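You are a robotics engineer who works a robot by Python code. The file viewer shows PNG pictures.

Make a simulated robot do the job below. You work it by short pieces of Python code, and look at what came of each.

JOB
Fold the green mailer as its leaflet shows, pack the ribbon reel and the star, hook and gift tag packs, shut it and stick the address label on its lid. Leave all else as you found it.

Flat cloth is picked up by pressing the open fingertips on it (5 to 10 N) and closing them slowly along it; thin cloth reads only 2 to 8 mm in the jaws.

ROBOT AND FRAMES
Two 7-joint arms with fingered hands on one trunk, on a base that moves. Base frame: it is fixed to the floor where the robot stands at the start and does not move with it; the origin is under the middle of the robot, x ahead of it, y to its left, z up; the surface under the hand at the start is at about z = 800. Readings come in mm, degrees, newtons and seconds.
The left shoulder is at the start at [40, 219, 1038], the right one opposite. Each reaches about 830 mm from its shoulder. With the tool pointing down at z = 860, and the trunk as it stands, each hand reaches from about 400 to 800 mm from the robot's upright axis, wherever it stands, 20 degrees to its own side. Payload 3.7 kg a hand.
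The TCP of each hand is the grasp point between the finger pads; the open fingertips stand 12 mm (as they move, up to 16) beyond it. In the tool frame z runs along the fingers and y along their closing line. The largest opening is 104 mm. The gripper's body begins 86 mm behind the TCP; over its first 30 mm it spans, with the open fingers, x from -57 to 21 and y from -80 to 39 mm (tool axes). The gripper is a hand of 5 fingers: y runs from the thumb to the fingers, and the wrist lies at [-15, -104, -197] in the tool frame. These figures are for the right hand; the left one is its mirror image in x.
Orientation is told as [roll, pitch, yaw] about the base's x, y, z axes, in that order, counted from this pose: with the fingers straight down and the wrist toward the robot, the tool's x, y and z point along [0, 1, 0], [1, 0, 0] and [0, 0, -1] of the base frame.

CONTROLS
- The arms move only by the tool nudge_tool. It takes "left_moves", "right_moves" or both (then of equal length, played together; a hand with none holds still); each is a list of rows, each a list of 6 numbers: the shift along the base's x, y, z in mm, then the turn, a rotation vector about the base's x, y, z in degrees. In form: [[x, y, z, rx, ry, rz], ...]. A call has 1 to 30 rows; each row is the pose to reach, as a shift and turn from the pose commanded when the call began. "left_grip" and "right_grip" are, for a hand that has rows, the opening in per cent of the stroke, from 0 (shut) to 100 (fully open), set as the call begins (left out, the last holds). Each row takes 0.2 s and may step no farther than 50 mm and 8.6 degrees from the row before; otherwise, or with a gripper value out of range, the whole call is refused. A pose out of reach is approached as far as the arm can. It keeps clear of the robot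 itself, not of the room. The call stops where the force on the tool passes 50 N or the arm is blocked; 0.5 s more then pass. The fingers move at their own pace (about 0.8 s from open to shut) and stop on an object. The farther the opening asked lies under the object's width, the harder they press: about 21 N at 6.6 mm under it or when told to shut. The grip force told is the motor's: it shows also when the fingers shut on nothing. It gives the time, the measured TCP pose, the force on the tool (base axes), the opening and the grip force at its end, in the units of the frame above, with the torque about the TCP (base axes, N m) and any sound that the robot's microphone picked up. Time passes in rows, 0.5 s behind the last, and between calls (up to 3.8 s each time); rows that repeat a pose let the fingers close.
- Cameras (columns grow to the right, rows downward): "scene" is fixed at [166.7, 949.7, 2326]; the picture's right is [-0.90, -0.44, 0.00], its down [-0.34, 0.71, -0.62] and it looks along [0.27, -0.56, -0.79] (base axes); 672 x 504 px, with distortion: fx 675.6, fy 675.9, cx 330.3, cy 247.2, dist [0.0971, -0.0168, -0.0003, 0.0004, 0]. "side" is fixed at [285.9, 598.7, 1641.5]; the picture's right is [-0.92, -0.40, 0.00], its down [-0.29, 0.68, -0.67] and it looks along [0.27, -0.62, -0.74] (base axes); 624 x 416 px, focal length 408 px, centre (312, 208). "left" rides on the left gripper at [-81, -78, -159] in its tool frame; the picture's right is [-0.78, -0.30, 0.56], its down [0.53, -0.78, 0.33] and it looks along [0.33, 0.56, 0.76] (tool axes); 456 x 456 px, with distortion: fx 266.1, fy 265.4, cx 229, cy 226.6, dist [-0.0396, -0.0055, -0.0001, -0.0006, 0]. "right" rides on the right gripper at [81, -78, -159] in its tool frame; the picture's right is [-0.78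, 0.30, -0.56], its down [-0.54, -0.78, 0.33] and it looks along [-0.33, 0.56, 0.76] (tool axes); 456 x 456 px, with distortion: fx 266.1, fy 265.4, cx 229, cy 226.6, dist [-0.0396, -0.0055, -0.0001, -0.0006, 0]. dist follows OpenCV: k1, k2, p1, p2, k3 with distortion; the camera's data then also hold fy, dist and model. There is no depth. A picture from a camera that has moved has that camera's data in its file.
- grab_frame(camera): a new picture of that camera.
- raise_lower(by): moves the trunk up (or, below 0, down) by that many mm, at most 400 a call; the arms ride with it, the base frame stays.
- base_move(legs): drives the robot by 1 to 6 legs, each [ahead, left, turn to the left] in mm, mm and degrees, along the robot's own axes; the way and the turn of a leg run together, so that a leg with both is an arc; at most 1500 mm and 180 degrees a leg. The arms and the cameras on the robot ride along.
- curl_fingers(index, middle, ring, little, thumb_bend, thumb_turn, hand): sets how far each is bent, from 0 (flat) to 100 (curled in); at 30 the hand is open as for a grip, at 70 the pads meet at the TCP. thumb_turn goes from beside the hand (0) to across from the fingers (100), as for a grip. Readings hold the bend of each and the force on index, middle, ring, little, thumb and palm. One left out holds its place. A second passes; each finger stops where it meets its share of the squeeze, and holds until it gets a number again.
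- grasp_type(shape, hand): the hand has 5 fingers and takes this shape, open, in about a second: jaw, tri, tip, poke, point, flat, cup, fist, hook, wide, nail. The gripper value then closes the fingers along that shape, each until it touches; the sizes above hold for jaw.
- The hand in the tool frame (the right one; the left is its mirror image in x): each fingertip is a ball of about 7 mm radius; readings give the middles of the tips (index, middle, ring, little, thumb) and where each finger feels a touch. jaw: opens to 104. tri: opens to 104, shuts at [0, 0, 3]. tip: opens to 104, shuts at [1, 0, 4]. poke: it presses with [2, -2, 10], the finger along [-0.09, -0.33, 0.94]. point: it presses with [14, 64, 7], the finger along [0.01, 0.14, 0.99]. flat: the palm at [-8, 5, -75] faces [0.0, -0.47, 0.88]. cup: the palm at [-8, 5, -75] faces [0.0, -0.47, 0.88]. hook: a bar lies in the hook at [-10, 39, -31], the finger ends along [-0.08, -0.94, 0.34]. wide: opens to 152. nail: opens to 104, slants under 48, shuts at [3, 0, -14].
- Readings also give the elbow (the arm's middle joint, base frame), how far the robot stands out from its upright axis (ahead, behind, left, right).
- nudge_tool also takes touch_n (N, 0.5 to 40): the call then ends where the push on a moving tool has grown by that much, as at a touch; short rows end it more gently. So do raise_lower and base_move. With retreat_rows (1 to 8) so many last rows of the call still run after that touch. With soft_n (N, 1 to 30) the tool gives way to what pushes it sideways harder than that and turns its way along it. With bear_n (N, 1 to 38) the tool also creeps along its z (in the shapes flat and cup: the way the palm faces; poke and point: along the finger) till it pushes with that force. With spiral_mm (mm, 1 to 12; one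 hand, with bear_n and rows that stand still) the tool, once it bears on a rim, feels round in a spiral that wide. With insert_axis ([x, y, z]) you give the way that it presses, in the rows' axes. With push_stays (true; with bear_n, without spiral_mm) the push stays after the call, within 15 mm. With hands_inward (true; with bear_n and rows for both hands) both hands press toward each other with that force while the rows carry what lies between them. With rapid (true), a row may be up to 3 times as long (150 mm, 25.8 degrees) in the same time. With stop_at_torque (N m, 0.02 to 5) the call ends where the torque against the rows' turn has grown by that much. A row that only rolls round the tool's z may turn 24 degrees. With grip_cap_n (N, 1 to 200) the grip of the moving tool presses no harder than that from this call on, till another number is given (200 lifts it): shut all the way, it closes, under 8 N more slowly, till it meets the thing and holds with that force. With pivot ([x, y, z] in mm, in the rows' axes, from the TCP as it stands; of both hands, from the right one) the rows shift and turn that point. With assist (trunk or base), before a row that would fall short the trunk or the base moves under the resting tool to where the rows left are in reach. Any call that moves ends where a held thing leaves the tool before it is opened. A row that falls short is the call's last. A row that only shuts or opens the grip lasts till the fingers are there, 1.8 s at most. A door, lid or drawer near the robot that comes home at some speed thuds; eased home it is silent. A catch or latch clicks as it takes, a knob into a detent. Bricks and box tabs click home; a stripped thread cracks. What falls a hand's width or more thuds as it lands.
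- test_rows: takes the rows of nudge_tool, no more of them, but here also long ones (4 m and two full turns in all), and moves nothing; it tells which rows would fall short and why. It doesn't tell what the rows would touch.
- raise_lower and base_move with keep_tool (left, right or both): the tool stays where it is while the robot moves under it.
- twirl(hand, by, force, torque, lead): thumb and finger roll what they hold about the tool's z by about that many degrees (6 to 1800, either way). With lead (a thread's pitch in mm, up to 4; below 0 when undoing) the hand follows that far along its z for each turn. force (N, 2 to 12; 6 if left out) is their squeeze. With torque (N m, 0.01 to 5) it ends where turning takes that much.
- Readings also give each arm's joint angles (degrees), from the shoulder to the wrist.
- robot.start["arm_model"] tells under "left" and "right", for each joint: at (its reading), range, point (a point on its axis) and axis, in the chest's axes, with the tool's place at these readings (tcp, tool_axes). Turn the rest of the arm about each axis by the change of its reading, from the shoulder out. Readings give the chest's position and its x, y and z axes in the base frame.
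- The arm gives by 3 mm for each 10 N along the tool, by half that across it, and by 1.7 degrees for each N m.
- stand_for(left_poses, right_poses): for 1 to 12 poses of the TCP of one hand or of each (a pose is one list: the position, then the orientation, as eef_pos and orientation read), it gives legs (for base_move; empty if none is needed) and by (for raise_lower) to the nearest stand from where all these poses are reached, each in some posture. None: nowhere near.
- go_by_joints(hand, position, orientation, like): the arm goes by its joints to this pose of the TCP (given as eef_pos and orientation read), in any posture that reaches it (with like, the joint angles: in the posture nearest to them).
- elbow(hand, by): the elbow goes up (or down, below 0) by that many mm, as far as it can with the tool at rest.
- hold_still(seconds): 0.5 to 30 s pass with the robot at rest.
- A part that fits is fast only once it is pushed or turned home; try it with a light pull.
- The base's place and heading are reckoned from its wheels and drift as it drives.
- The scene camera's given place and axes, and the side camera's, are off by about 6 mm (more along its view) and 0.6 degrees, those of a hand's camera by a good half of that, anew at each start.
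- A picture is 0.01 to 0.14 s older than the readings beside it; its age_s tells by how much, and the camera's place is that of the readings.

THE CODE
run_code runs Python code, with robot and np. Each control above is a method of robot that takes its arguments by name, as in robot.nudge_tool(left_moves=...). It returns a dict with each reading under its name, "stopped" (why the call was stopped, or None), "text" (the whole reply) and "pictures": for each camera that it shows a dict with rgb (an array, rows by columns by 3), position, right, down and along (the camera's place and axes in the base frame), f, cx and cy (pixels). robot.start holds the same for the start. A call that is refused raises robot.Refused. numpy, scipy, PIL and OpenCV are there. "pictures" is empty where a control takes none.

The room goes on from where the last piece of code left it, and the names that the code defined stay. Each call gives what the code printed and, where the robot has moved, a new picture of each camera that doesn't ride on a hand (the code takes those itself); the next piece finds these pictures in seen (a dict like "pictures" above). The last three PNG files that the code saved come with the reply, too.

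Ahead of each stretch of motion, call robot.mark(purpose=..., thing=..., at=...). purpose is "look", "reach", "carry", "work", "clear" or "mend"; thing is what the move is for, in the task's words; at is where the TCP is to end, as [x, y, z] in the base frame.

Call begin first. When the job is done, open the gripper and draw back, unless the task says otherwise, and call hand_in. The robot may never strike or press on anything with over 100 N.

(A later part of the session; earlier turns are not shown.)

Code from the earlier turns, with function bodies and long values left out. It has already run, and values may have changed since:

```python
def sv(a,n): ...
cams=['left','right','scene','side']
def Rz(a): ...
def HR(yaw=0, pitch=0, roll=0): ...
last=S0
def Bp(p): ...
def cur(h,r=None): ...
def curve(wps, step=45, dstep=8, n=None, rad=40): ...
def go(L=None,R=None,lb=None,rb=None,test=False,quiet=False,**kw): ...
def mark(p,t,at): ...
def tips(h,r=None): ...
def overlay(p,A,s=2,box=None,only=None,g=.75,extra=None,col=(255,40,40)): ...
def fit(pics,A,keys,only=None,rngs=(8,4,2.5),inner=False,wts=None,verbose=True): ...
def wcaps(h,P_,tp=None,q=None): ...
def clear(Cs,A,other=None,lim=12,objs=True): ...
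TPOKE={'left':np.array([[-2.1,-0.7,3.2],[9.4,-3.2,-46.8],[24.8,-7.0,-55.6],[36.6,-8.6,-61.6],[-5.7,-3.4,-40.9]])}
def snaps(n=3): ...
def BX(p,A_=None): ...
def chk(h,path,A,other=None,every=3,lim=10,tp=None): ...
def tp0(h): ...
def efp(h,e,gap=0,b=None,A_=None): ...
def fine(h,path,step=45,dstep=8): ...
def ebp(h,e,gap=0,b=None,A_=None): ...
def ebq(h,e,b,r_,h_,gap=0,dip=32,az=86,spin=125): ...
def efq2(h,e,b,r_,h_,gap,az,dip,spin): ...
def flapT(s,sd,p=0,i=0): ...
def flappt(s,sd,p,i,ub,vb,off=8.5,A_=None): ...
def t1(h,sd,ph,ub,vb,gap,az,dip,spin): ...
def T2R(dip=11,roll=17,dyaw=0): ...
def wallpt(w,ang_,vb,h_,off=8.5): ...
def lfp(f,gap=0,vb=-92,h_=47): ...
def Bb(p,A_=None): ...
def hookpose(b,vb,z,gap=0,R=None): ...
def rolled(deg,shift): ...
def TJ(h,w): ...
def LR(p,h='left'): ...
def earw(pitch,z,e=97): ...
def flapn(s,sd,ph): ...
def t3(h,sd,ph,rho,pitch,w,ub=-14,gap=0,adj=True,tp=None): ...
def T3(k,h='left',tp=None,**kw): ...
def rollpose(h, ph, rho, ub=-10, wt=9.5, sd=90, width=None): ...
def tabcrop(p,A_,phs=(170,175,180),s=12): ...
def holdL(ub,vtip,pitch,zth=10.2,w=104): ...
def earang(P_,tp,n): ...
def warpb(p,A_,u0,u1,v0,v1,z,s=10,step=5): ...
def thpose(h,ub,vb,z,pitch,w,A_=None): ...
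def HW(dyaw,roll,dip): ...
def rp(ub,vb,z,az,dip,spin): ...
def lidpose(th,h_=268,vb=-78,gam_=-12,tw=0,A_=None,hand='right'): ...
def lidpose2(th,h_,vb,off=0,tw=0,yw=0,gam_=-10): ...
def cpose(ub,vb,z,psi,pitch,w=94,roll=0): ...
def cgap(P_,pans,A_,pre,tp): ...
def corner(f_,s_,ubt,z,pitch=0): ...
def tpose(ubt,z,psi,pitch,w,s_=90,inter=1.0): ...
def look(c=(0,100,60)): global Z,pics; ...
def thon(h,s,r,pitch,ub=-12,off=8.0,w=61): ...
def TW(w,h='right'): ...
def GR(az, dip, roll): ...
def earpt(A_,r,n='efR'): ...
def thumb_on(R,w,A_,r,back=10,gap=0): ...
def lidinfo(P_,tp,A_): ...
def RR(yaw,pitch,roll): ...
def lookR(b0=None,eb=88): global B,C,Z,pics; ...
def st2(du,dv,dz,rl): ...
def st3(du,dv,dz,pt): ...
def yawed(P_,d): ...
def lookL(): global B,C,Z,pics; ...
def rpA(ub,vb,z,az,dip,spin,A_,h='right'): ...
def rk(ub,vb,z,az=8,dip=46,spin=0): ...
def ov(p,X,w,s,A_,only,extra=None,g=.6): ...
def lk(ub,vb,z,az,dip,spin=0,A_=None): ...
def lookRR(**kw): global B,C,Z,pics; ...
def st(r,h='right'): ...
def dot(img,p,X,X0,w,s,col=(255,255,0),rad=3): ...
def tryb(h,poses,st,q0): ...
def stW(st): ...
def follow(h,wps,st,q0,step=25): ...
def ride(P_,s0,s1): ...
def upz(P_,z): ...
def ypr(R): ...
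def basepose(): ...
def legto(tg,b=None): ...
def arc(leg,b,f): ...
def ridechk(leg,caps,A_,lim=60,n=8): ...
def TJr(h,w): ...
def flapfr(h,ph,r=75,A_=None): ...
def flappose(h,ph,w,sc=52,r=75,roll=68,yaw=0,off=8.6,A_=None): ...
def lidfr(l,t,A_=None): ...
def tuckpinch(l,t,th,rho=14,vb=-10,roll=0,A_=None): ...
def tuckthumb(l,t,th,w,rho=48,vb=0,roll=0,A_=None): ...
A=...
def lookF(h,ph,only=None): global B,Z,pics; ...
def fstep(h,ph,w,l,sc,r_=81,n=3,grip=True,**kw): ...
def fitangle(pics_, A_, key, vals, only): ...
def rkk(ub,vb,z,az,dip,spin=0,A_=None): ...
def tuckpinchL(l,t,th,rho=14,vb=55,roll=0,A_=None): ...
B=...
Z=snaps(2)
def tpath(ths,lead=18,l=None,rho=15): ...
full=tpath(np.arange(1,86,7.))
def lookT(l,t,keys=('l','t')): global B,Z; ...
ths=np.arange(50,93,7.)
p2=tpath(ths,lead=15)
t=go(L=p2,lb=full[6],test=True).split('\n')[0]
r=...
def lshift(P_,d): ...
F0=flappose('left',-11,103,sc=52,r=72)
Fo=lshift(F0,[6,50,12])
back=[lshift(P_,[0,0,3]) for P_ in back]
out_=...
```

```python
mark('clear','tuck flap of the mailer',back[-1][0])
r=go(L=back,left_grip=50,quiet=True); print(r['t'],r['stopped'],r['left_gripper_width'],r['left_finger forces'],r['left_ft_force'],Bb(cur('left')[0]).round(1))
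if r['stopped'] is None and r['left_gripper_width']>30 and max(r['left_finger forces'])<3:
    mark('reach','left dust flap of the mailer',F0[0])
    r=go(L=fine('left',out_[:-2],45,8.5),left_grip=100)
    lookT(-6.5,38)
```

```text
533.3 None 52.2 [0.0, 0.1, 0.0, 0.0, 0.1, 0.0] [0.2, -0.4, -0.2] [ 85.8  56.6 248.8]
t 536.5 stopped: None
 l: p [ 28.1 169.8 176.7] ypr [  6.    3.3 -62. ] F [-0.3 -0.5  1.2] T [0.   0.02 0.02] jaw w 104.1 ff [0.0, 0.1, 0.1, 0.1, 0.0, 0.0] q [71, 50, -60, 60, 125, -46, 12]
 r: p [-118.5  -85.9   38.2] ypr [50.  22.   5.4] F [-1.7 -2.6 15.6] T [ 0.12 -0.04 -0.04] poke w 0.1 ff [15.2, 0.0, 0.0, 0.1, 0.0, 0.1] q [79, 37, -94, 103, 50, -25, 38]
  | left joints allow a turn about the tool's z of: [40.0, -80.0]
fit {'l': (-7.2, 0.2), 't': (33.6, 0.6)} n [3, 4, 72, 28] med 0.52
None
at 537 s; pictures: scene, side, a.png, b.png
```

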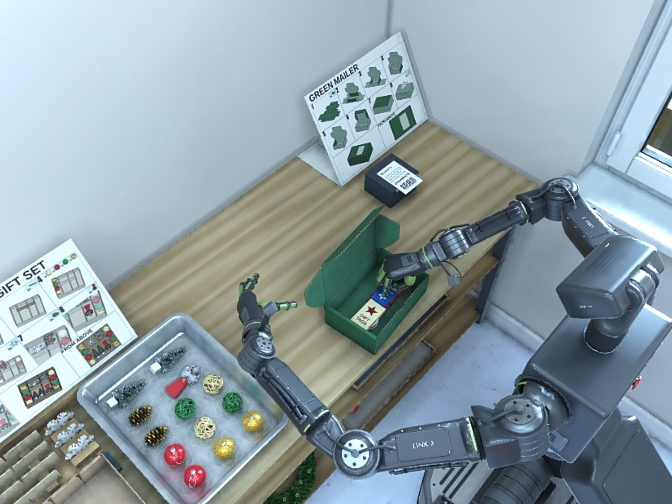

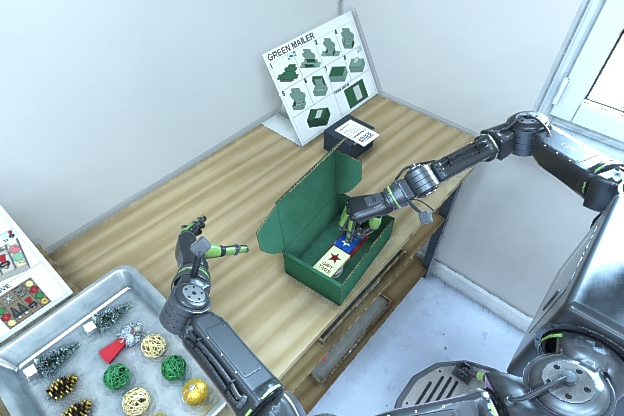

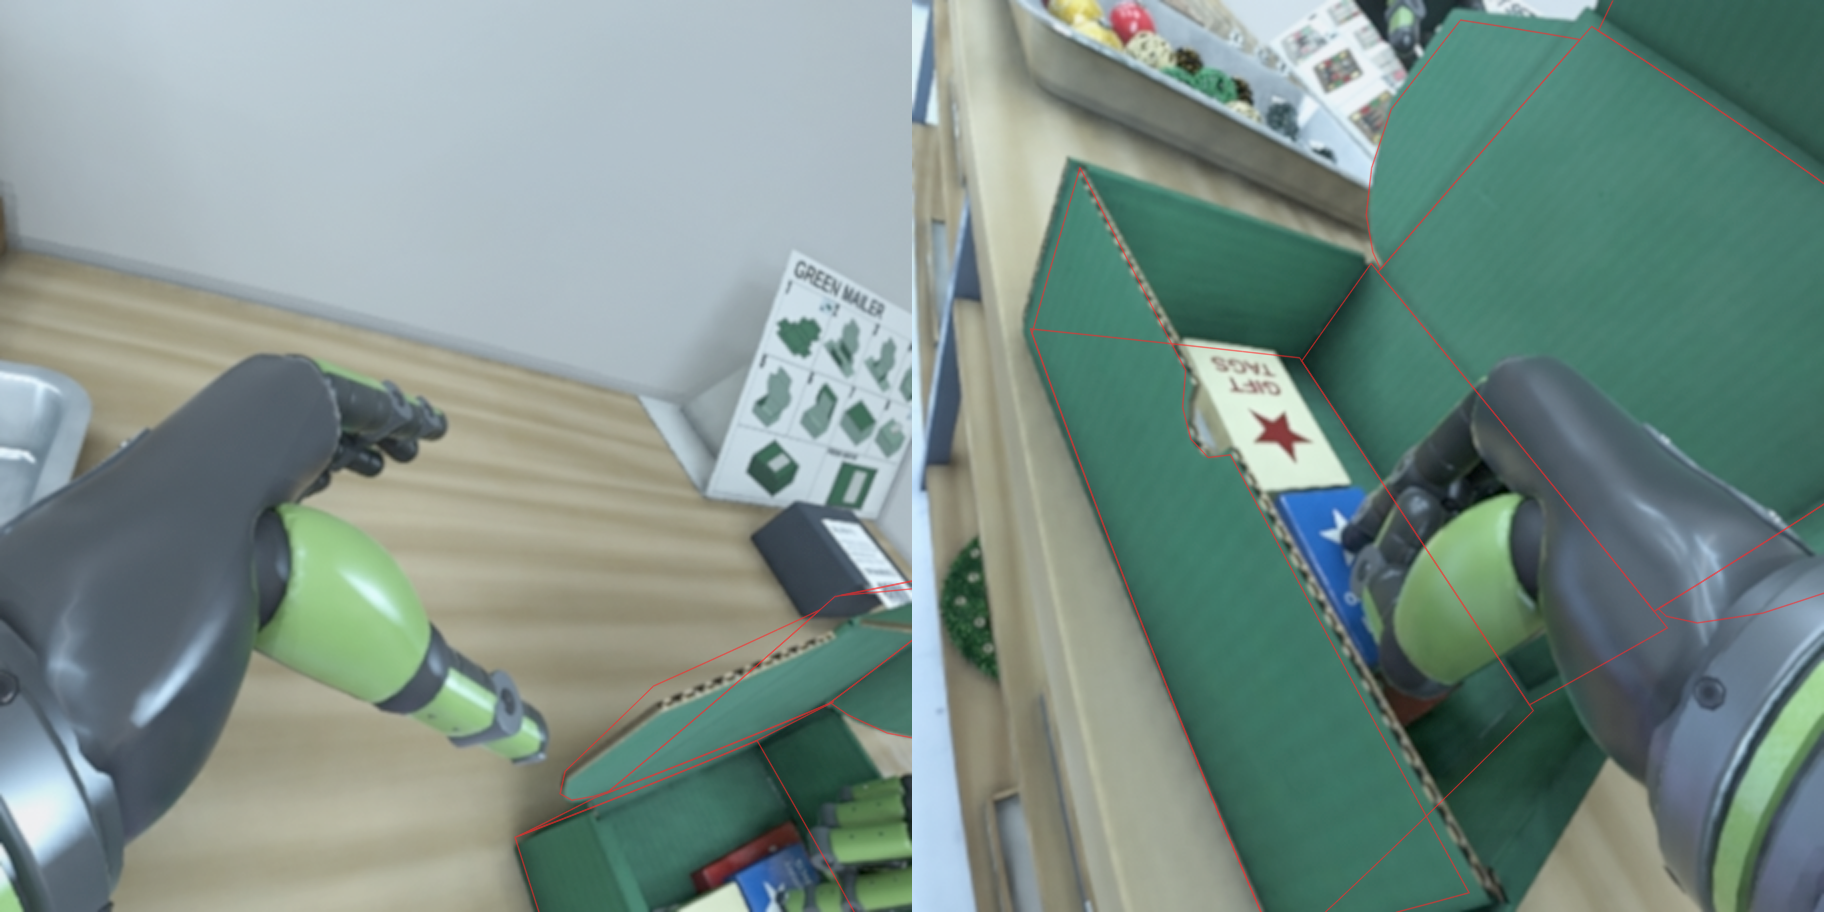

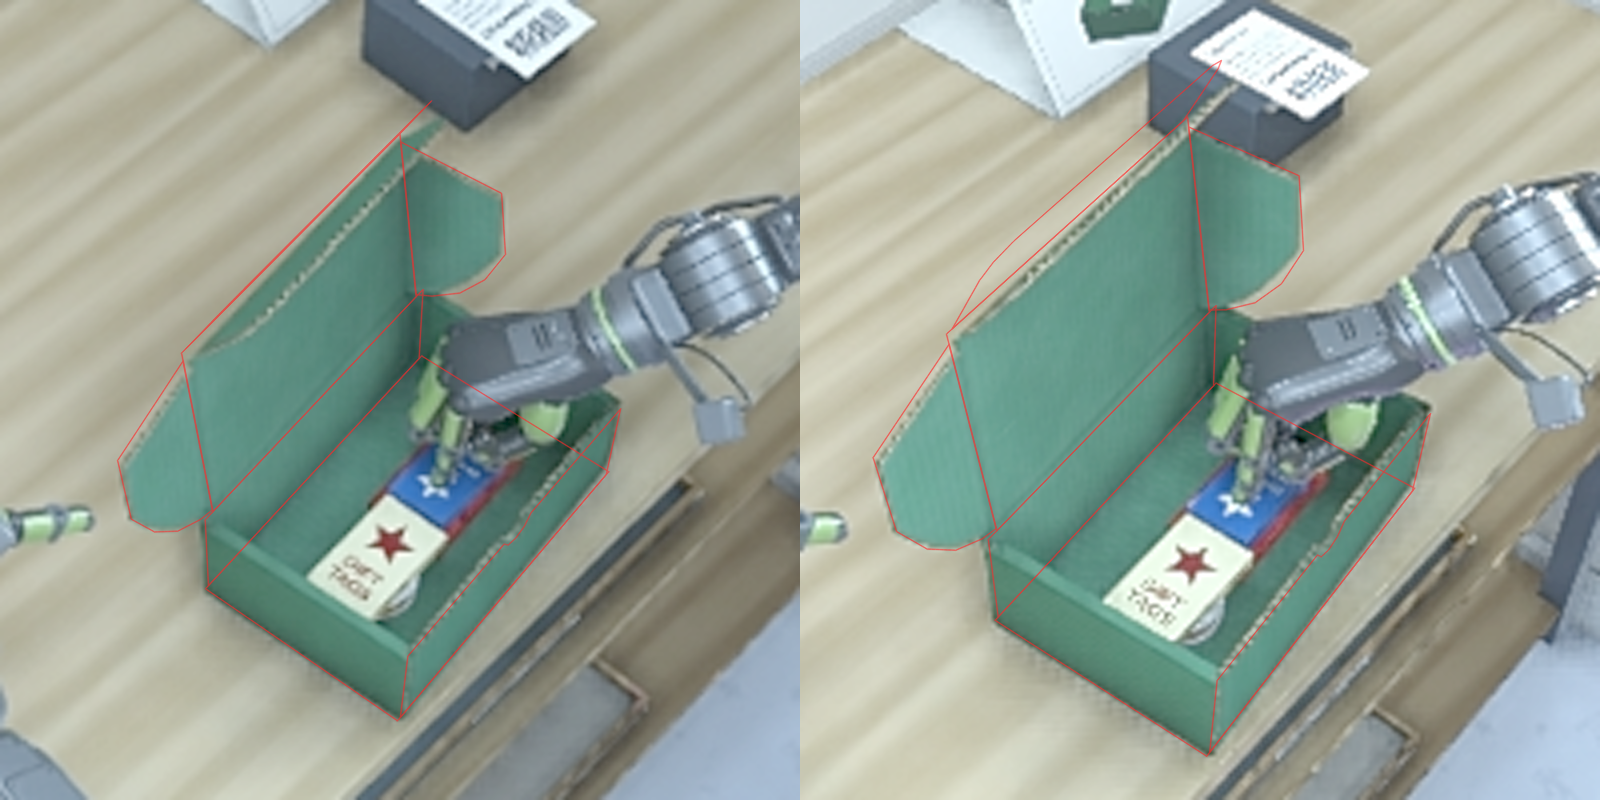

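```python
def fitF(keys,only,rngs=(5,3,2),**kw):
    Bq=fit([Z['scene'],Z['side']],{**A,**kw,'du':A['du']+4,'dv':A['dv']+3.3},keys,rngs=rngs,only=only)
    return {**Bq,'du':Bq['du']-4,'dv':Bq['dv']-3.3}
B=fitF(['du','dv','yaw','l','t'],['base','b','l','t','dL','dR','f','sL'],l=-5.5,t=48)
A.update(l=B['l'],t=B['t'],du=B['du'],dv=B['dv'],yaw=B['yaw'])
l0=A['l']
F0=flappose('left',-11,103,sc=52,r=72)
pathL=curve([cur('left'),lshift(F0,[4,30,5]),F0],step=30,rad=20)
pathL+=[flappose('left',ph,103,sc=sc,r=72,A_={**A,'l':l0+dl}) for ph,sc,dl in((-3,52,0),(3,52,2),(9,51,4),(16,50,6),(25,49,8),(35,48,9),(46,47,9),(57,46,8),(68,45,7),(79,44,6))]
t=go(L=pathL,test=True).split('\n')[0]; print(t)
cl=clear(wcaps('left',F0,tp=TJr('left',103)),A,lim=20); print(cl)
if t.startswith('every') and min(cl.values())>5:
    mark('work','fold the left dust flap of the mailer',pathL[-1][0])
    r=go(L=pathL)
    Z=snaps(3); B=fitF(['du','dv','yaw','l','dL'],['base','b','l','t','dL','dR','f','sL'],rngs=(8,5,3,2),l=l0+6,dL=78)
    def showB(B):
        sv(np.hstack([overlay(Z['left'],B,2,only=['base','f','b','l','t','dL','dR']),overlay(Z['right'],B,2,only=['base','f','b','l','t','dL','dR'])]),'a.png')
        Bf={**B,'du':B['du']+4,'dv':B['dv']+3.3}
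        sv(np.hstack([ov(Z['scene'],BX([20,0,130]),200,4,Bf,['base','f','b','l','t','dL','dR']),ov(Z['side'],BX([20,0,130]),200,4,Bf,['base','f','b','l','t','dL','dR'])]),'b.png')
    showB(B)
```

```text
fit {'du': (-112.2, 0.2), 'dv': (-50.6, 0.2), 'yaw': (6.1, 0.1), 'l': (-5.6, 0.1), 't': (45.3, 0.5)} n [154, 123] med 0.21
every row is in reach
{'t3-dL': 11.0, 't2-dL': 15.0}
t 539.4 stopped: None
 l: p [-32.8  85.4 152.8] ypr [  6.   -0.  -67.8] F [0.9 2.7 0.2] T [ 0.04 -0.04 -0.18] jaw w 98.6 ff [0.0, 0.1, 0.0, 0.0, 2.3, 0.0] q [65, 58, -67, 87, 122, -27, 28]
 r: p [-118.5  -85.8   38.2] ypr [50.  22.   5.3] F [-1.5 -2.5 13.5] T [ 0.07 -0.06 -0.03] poke w 0.1 ff [14.1, 0.1, 0.0, 0.0, 0.0, 0.0] q [79, 37, -95, 103, 51, -25, 38]
  | left joints allow a turn about the tool's z of: [90.0, -120.0]
fit {'du': (-112.5, 0.2), 'dv': (-50.7, 0.2), 'yaw': (6.3, 0.1), 'l': (-0.4, 0.1), 'dL': (69.7, 2.1)} n [107, 106] med 0.0
at 539 s; pictures: scene, side, a.png, b.png
```

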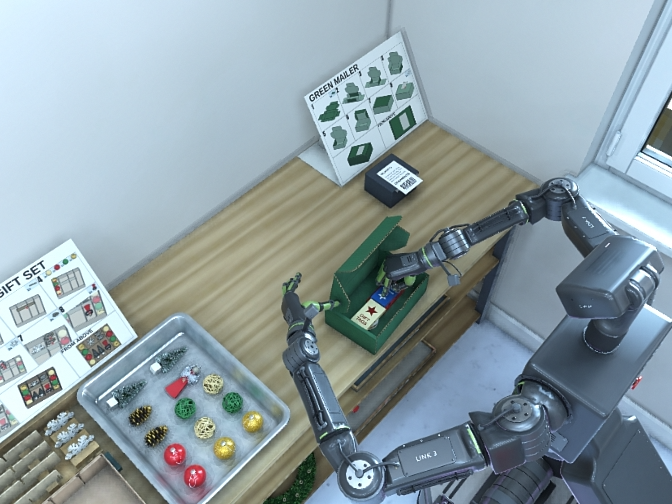

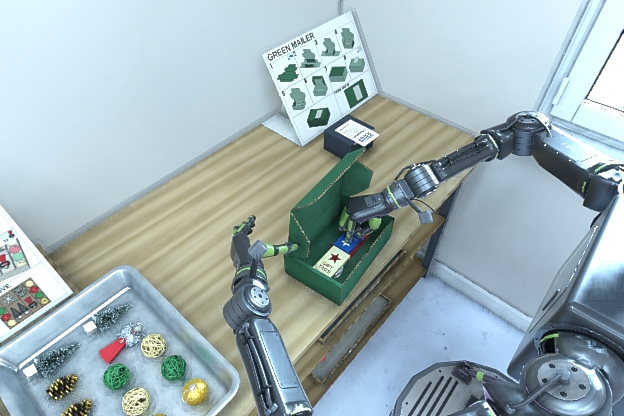

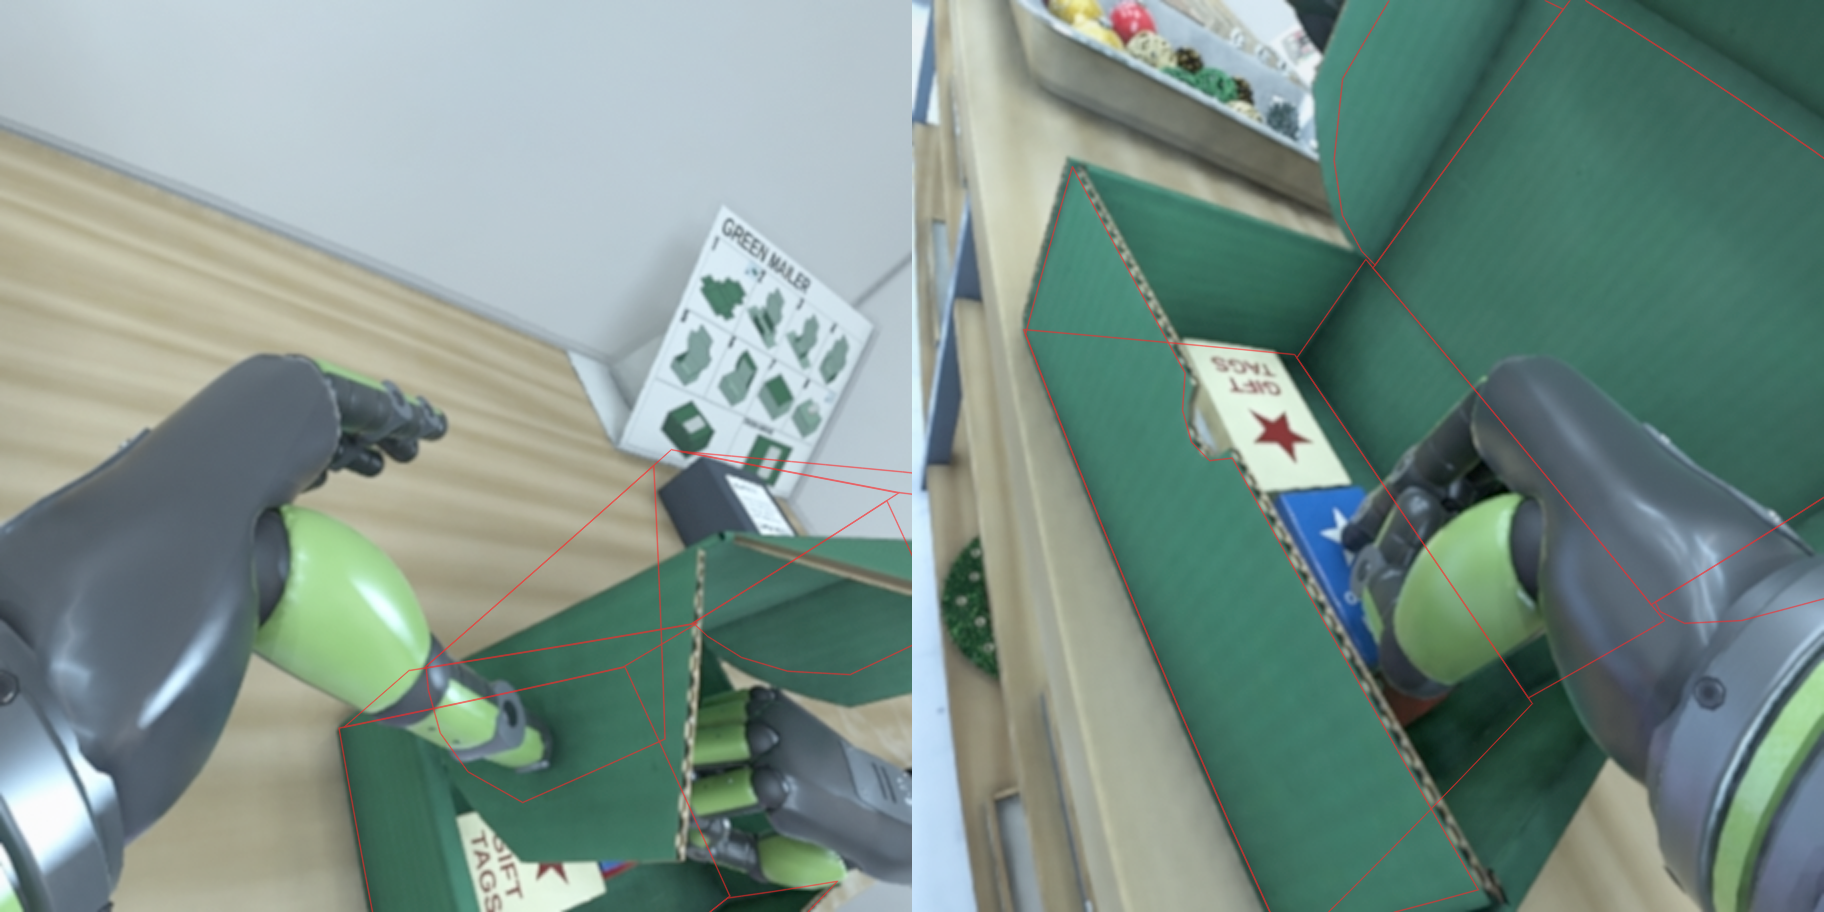

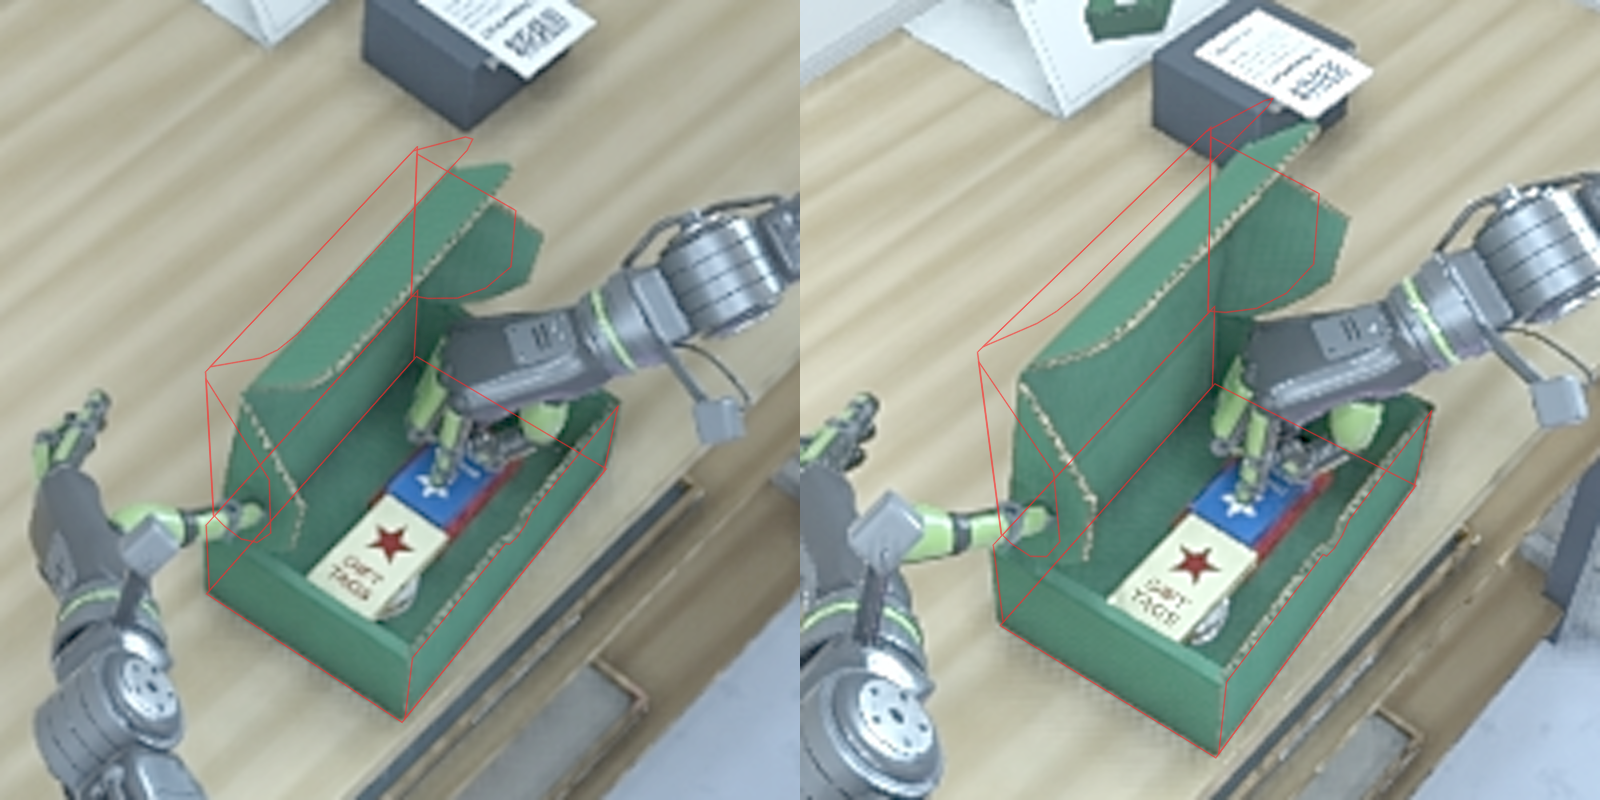

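```python
B=fitF(['l','t','dL','dR'],['l','t','dL','dR'],rngs=(6,4,3,2),l=10,dL=78,dR=79)
B=fit([Z['left'],Z['right']],B,['l','dL'],rngs=(10,6,3),only=['l','t','dL']); 
showB(B)
C,es,nn,er=flapfr('left',B['dL'],0,B); T=tips('left')[4]; print('thumb s,r,n',(T-C)@es,(T-C)@er,(T-C)@nn, Bb(T))
```

```text
fit {'l': (9.4, 0.1), 't': (37.9, 0.8), 'dL': (71.1, 9.6), 'dR': (75.0, 1.0)} n [72, 64] med 0.25
fit {'l': (10.1, 0.1), 'dL': (70.8, 1.3)} n [50, 3] med 0.25
thumb s,r,n 37.26257473223814 80.88945057561358 5.793599706925752 [ 35.31953867 127.73566308 153.80721881]
at 539 s; pictures: a.png, b.png
```

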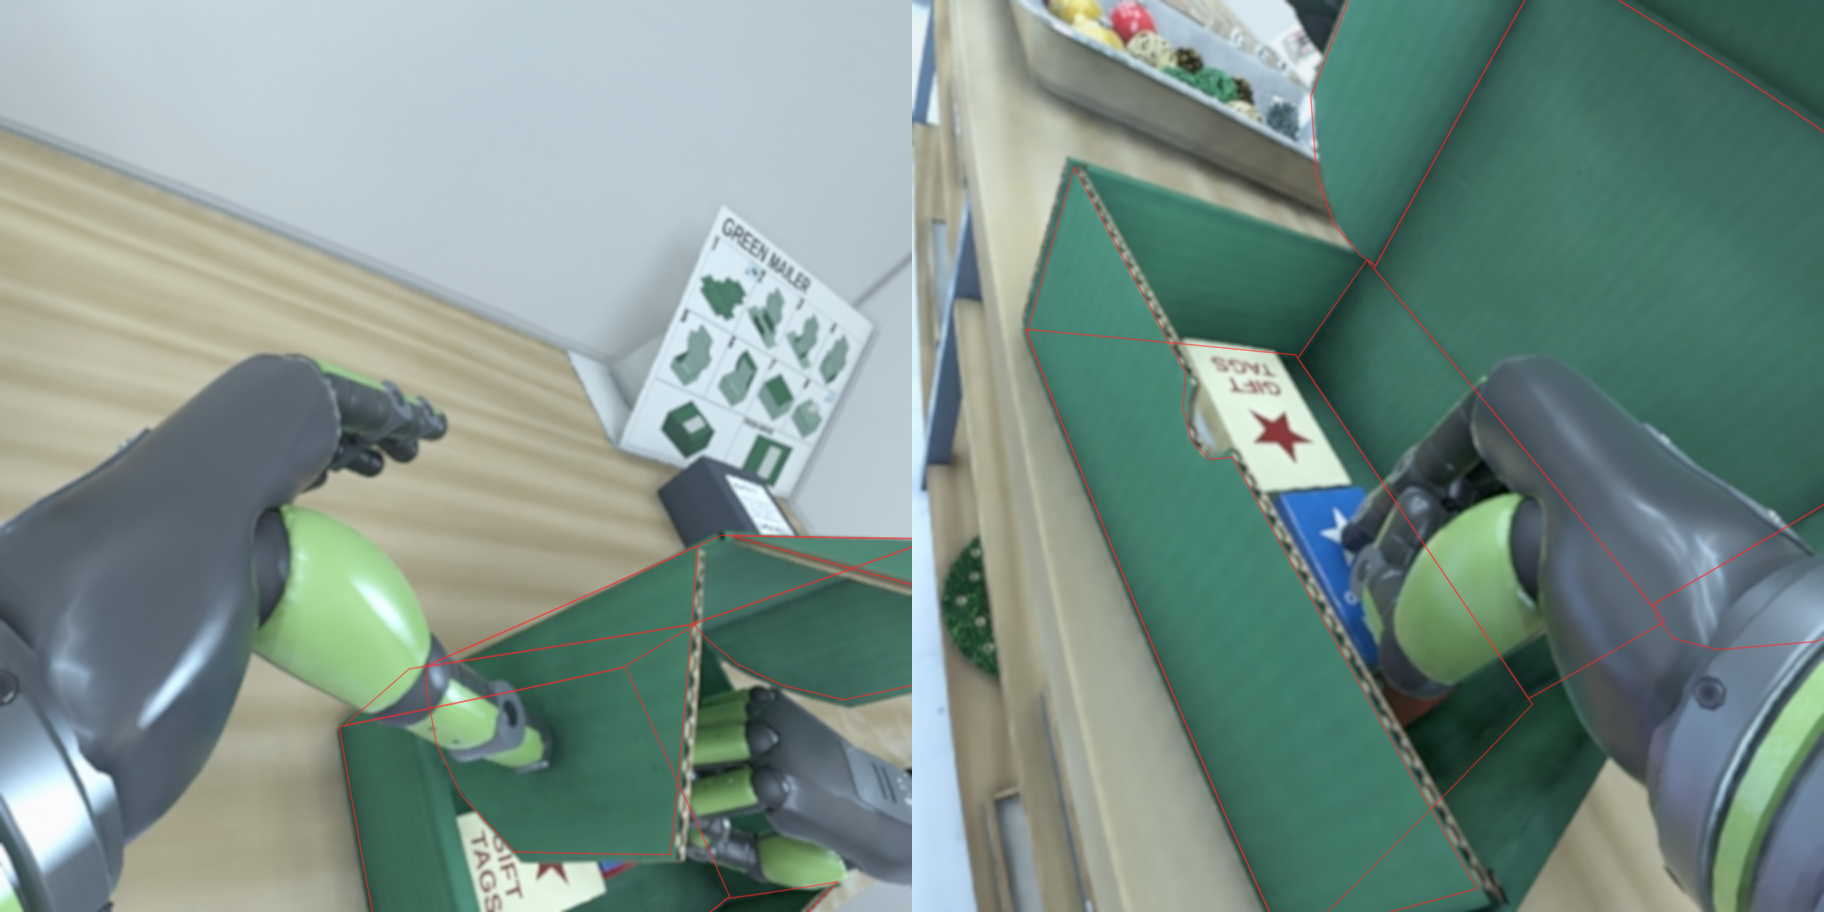

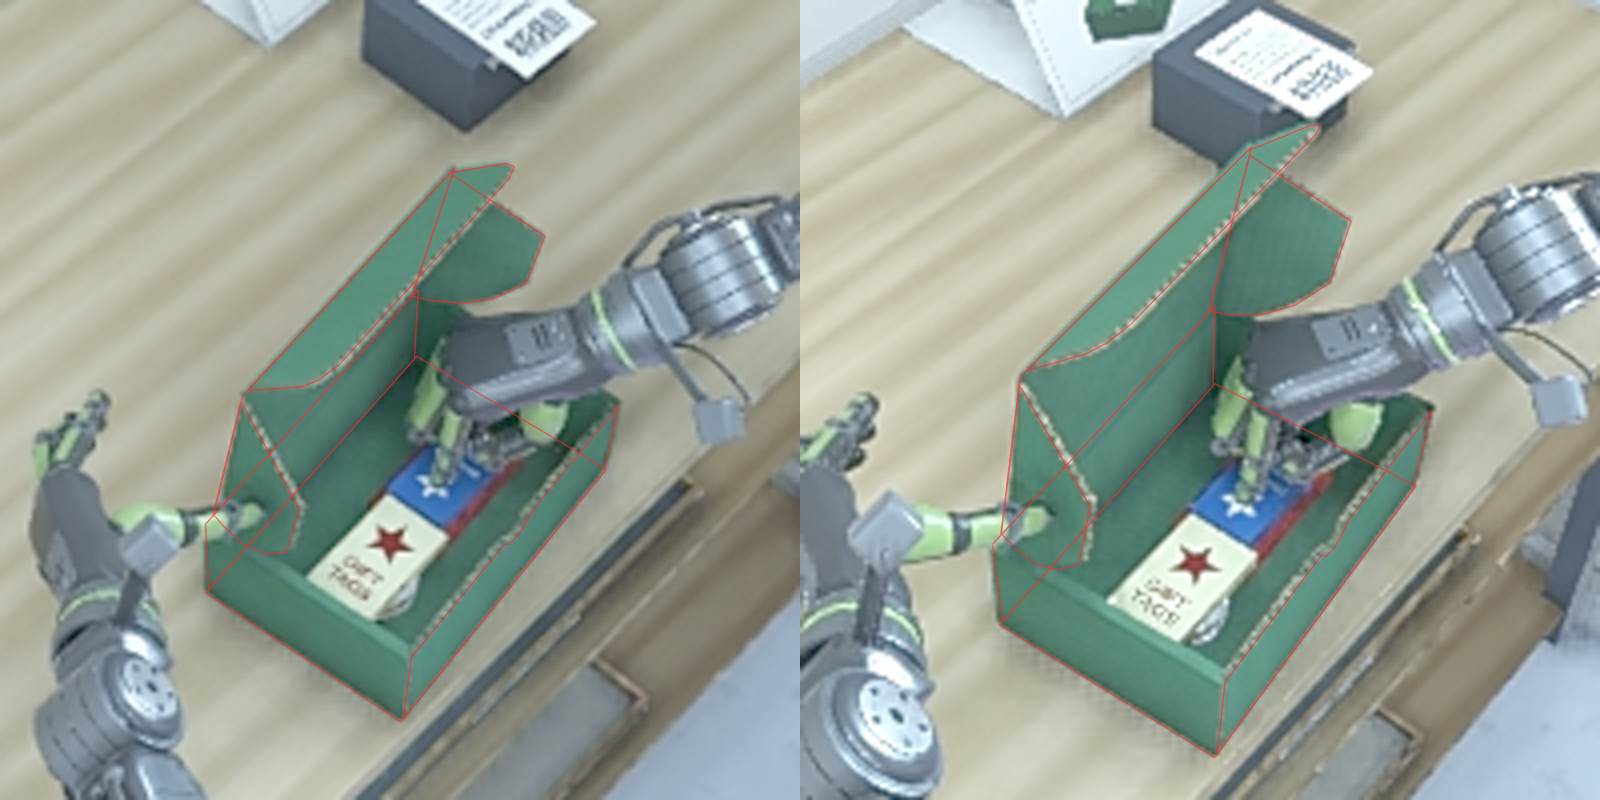

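```python
A.update(du=-116.4,dv=-54.2,yaw=6.0,dR=76,t=44,l=3,dL=36)
back=[flappose('left',ph,w,sc=sc,r=r_,A_={**A,'l':l}) for ph,w,sc,r_,l in((58,95,40,81,9),(44,80,43,81,6),(30,62,46,86,4),(18,48,48,98,3))]
for P_,ph,w in zip(back,(60,46,36,36),(95,80,62,48)): print(Bb(P_[0]).round(),clear(wcaps('left',P_,tp=TJr('left',w)),{**A,'dL':ph},lim=14))
pr,Rr=cur('right')
def wall(ub,vb,z): return rkk(ub,vb,z,50,66,15)
print(ypr(wall(28,-119,87)[1]))
pathR=[(pr+[0,0,12],Rr)]+curve([(pr+[0,0,12],Rr),(pr+[-22,-4,75],Rr),wall(-35,-135,118),wall(15,-140,103),wall(28,-130,97)],step=32,dstep=7,rad=25)
chk('right',pathR,A,every=1,lim=20,tp=TPOKE['right'])
for dR in(76,84,90): print(dR,clear(wcaps('right',wall(28,-118.5,87.3),tp=TPOKE['right']),{**A,'dR':dR},lim=10))
for l in(20,40,60,80,91): print(l,clear(wcaps('right',wall(28,-118.5,87.3),tp=TPOKE['right']),{**A,'dR':90,'l':l,'t':100},lim=8))
print(go(R=pathR+[wall(28,-118.5,82)],test=True).split('\n')[0])
```

```text
[ 96. 141. 156.] {'t3-dL': -2.6}
[ 98. 149. 159.] {'t3-dL': -1.2, 't2-dL': 10.3}
[ 99. 157. 165.] {'t3-dL': 3.7, 't2-dL': 7.5}
[103. 161. 177.] {}
[37. 42. 14.]
r 0 [-119.  -86.   50.] e0 m41 [66, 36, -76, 103, 56, -36, 23] {}
r 1 [-129.  -88.   80.] e0 m37 [63, 35, -67, 107, 57, -44, 22] {}
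r 2 [-138.  -97.  109.] e0 m32 [62, 37, -63, 112, 57, -48, 23] {}
r 3 [-139. -127.  116.] e0 m28 [56, 43, -57, 116, 56, -41, 23] {'palm-dR': 6.3, 'l1-dR': 10.2, 'l2-dR': 14.7}
r 4 [-138. -159.  118.] e0 m26 [48, 50, -53, 118, 55, -32, 22] {'r1-dR': 16.1, 'r2-dR': 16.6, 'l1-dR': 18.9, 'l2-dR': 19.4}
r 5 [-131. -189.  118.] e0 m26 [42, 55, -50, 118, 56, -22, 21] {}
r 6 [-101. -195.  110.] e0 m33 [46, 53, -54, 111, 63, -17, 13] {'i2-dR': 14.9, 'm1-dR': 15.7, 'm2-dR': 16.2, 'i3-dR': 17.1, 'i1-dR': 17.4}
r 7 [ -74. -184.   99.] e0 m40 [49, 49, -57, 104, 68, -16, 7] {'i2-dR': 0.1, 'i3-dR': 1.1, 'i1-dR': 3.8, 'i3-sR': 12.4, 'i3-pR': 12.4, 'm1-dR': 13.8, 'm2-dR': 14.3}
76 {'i2-dR': -7.8, 'i1-dR': -7.4, 'i3-dR': -0.9, 'i3-pR': 0.9, 'i3-iR': 1.7, 'i3-sR': 1.8, 'm1-dR': 2.5}
84 {'i2-dR': -1.7, 'i3-dR': 0.3, 'i1-dR': 0.9, 'i3-pR': 0.9, 'i3-iR': 1.7, 'i3-sR': 1.8, 'i3-ebR': 5.7}
90 {'i3-pR': 0.9, 'i3-iR': 1.7, 'i3-sR': 1.8, 'i2-dR': 3.1, 'i3-dR': 4.1, 'i3-ebR': 5.7, 'i1-dR': 6.9}
20 {'i3-dR': 0.8, 'i3-pR': 0.9, 'i2-dR': 1.4, 'i3-iR': 1.7, 'i3-sR': 1.8, 'i3-ebR': 5.7, 'i1-dR': 6.9}
40 {'i3-dR': 0.3, 'i3-pR': 0.9, 'i2-dR': 1.4, 'i3-iR': 1.7, 'i3-sR': 1.8, 'i3-ebR': 5.7, 'i1-dR': 6.9}
60 {'i3-dR': 0.3, 'i3-pR': 0.9, 'i2-dR': 1.4, 'i3-iR': 1.7, 'i3-sR': 1.8, 'i2-l': 2.7, 'i3-l': 3.8}
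80 {'i3-dR': 0.3, 'i3-l': 0.6, 'i3-pR': 0.9, 'i3-iR': 1.7, 'i3-sR': 1.8, 'i3-ebR': 5.7}
91 {'i3-pR': 0.9, 'i3-iR': 1.7, 'i3-sR': 1.8, 'i3-l': 3.5, 'i3-dR': 3.5, 'i3-ebR': 5.7}
every row is in reach
at 539 s; pictures: scene, side
```

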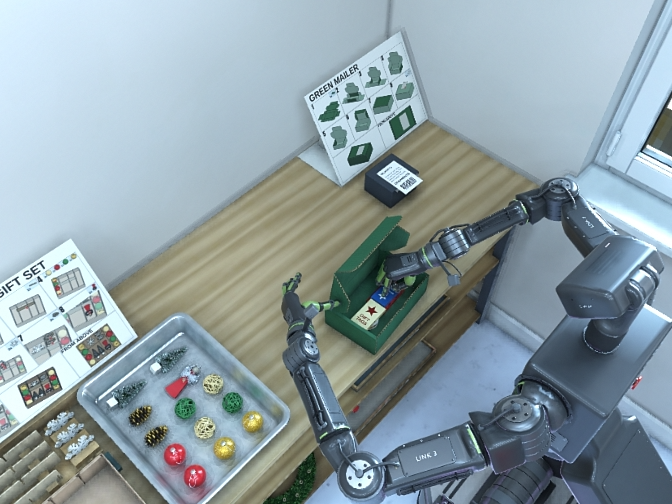

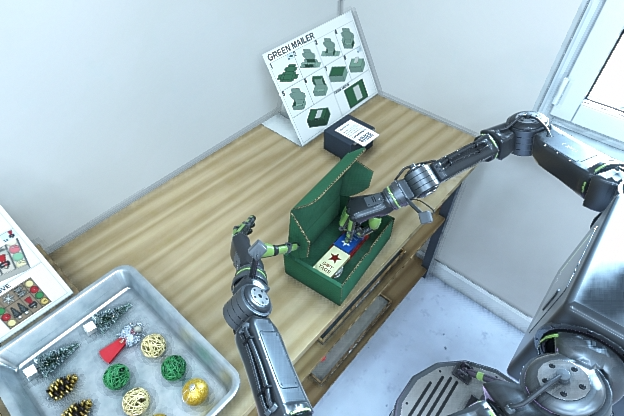

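```python
mark('clear','left dust flap of the mailer',back[-1][0])
r=go(L=back,left_grip=46,quiet=True); print(r['t'],r['stopped'],r['left_gripper_width'],r['left_finger forces'],np.array([Bb(t) for t in tips('left')])[[1,4]].round(1))
Z=snaps(3); B=fitF(['du','dv','yaw','l','t','dL','dR'],['base','b','l','t','dL','dR','f','sL'],rngs=(7,4,3,2))
showB(B)
```

```text
540.7 None 48.0 [0.1, 0.1, 0.0, 0.0, 0.0, 0.1] [[135.5 159.9 168.5]
 [ 72.8 155.9 178.2]]
fit {'du': (-112.3, 0.2), 'dv': (-50.9, 0.2), 'yaw': (6.2, 0.1), 'l': (5.3, 0.1), 't': (39.0, 1.1), 'dL': (33.1, 0.5), 'dR': (75.2, 1.2)} n [176, 154] med 0.25
at 541 s; pictures: scene, side, a.png, b.png
```

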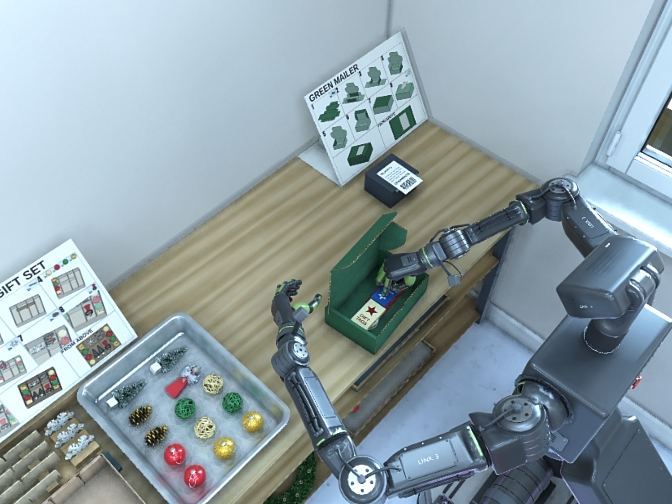

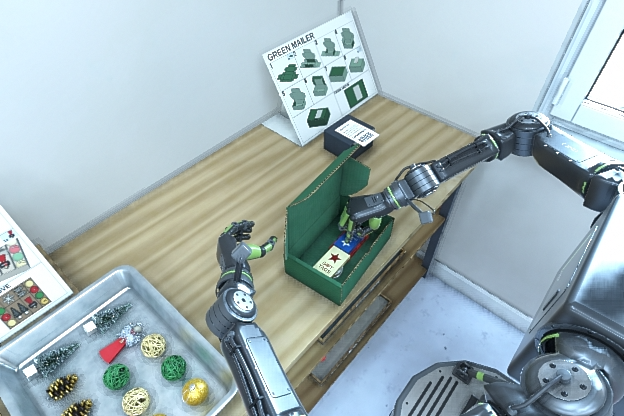

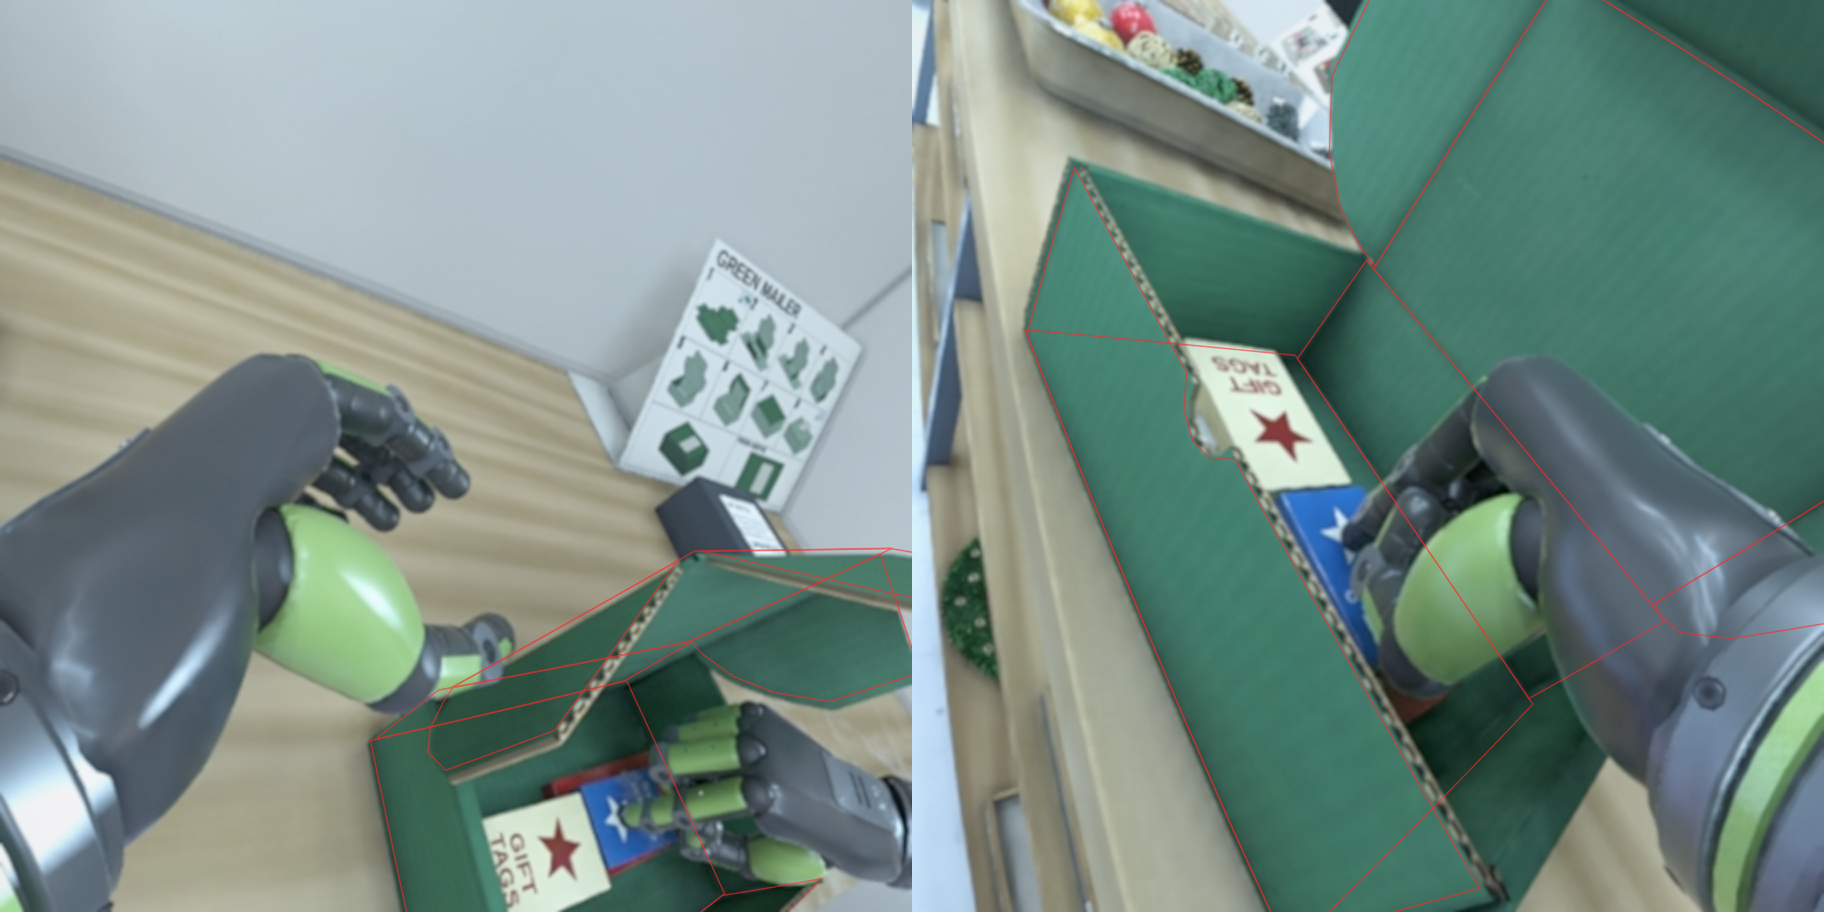

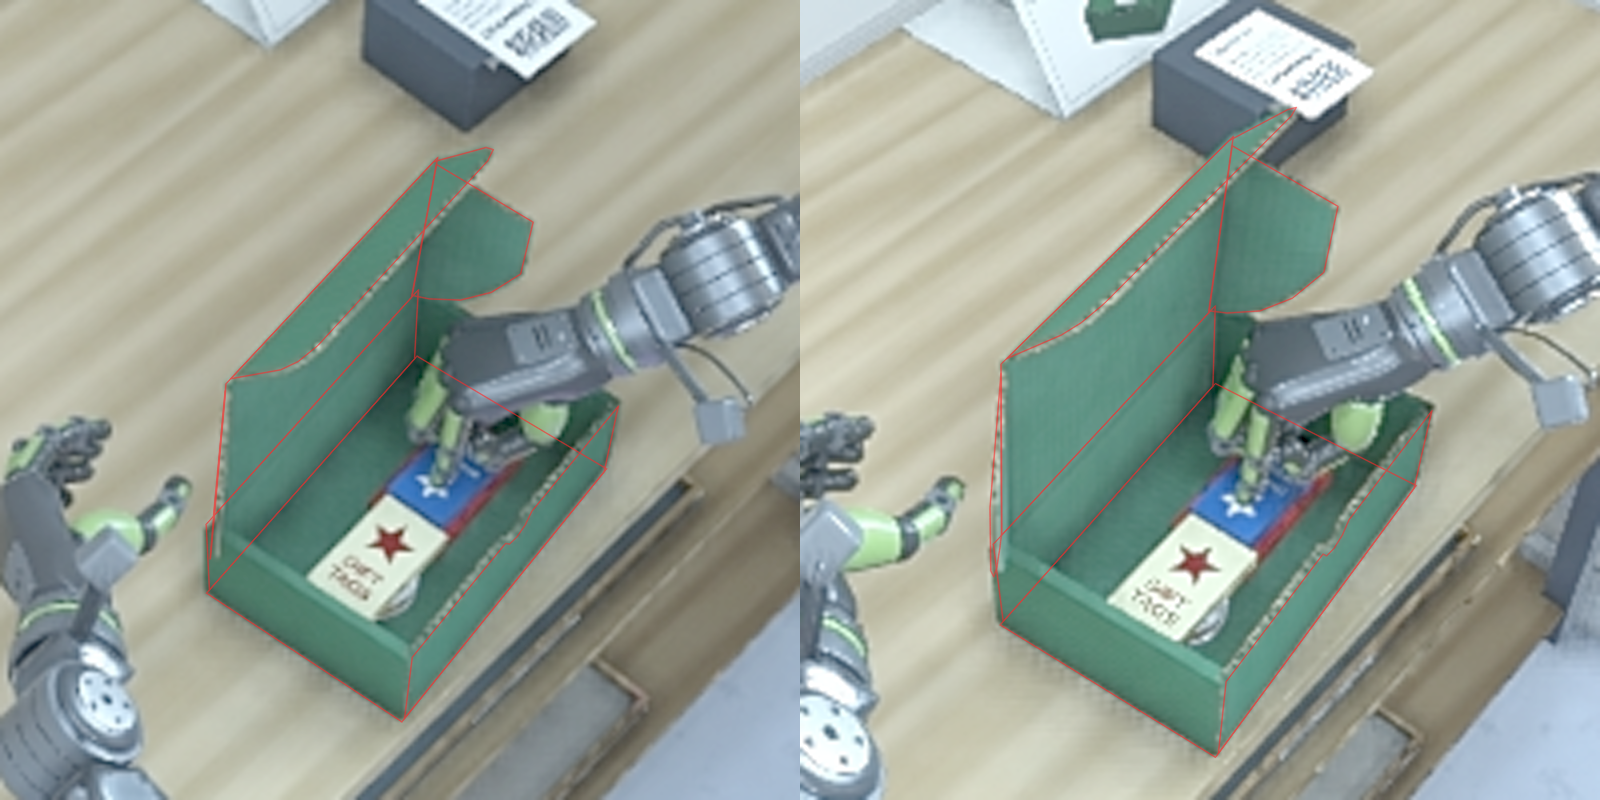

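```python
A.update(du=-116.3,dv=-54.2,yaw=6.1,l=5.5,t=43,dL=35,dR=76)
pr,Rr=cur('right')
hov=wall(20,-135,103)
pathR=[(pr+[0,0,14],Rr)]+curve([(pr+[0,0,14],Rr),(pr+[-36,-6,75],Rr),wall(-52,-130,120),wall(-5,-150,110),hov],step=30,dstep=7,rad=25)
ok=True
for P_ in pathR[1:]:
    c=clear(wcaps('right',P_,tp=TPOKE['right']),A,lim=16); print(Bb(P_[0]).round(),c); ok&=(not c or min(c.values())>4)
t=go(R=pathR,test=True).split('\n')[0]; print(t,ok)
if ok and t.startswith('every'):
    mark('reach','top of the right side wall of the mailer',wall(28,-118.5,87)[0])
    r=go(R=pathR)
    Z=snaps(4); B=fitF(['du','dv','yaw','l','dR'],['base','b','l','t','dL','dR','f','sL'])
    print(Bb(tips('right')[0]))
    sv(np.hstack([overlay(Z['left'],A,2,only=['iR','pR','b','dR']),overlay(Z['right'],A,2,only=['base','f','b','iR','pR','sR','dR'])]),'a.png')
```

```text
[-21. -32.  77.] {}
[-36. -35. 103.] {}
[-45. -59. 115.] {}
[-47. -88. 118.] {}
[ -49. -117.  121.] {}
[ -33. -141.  118.] {}
[  -6. -149.  112.] {}
[  20. -138.  105.] {'i2-dR': 4.1, 'i3-dR': 5.1, 'i1-dR': 7.5}
every row is in reach True
t 543.7 stopped: None
 l: p [-30.4 114.5 178.9] ypr [  5.9   0.1 -68.3] F [0.  0.3 0.1] T [-0.02 -0.02 -0.01] jaw w 48.1 ff [0.0, 0.0, 0.0, 0.0, 0.0, 0.0] q [66, 60, -62, 84, 125, -33, 26]
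 r: p [ -81.3 -190.1   94.3] ypr [37.3 41.6 13.5] F [-0.1  0.1 -0.7] T [ 0.   -0.01  0.  ] poke w 0.1 ff [0.0, 0.1, 0.0, 0.0, 0.0, 0.1] q [66, 55, -81, 106, 33, -5, 51]
  | right joints allow a turn about the tool's z of: [160.0, -290.0]
fit {'du': (-112.4, 0.2), 'dv': (-50.8, 0.2), 'yaw': (6.3, 0.1), 'l': (5.2, 0.1), 'dR': (75.6, 1.8)} n [164, 152] med 0.2
[  20.73195715 -134.48714106   93.6207332 ]
at 544 s; pictures: scene, side, a.png
```

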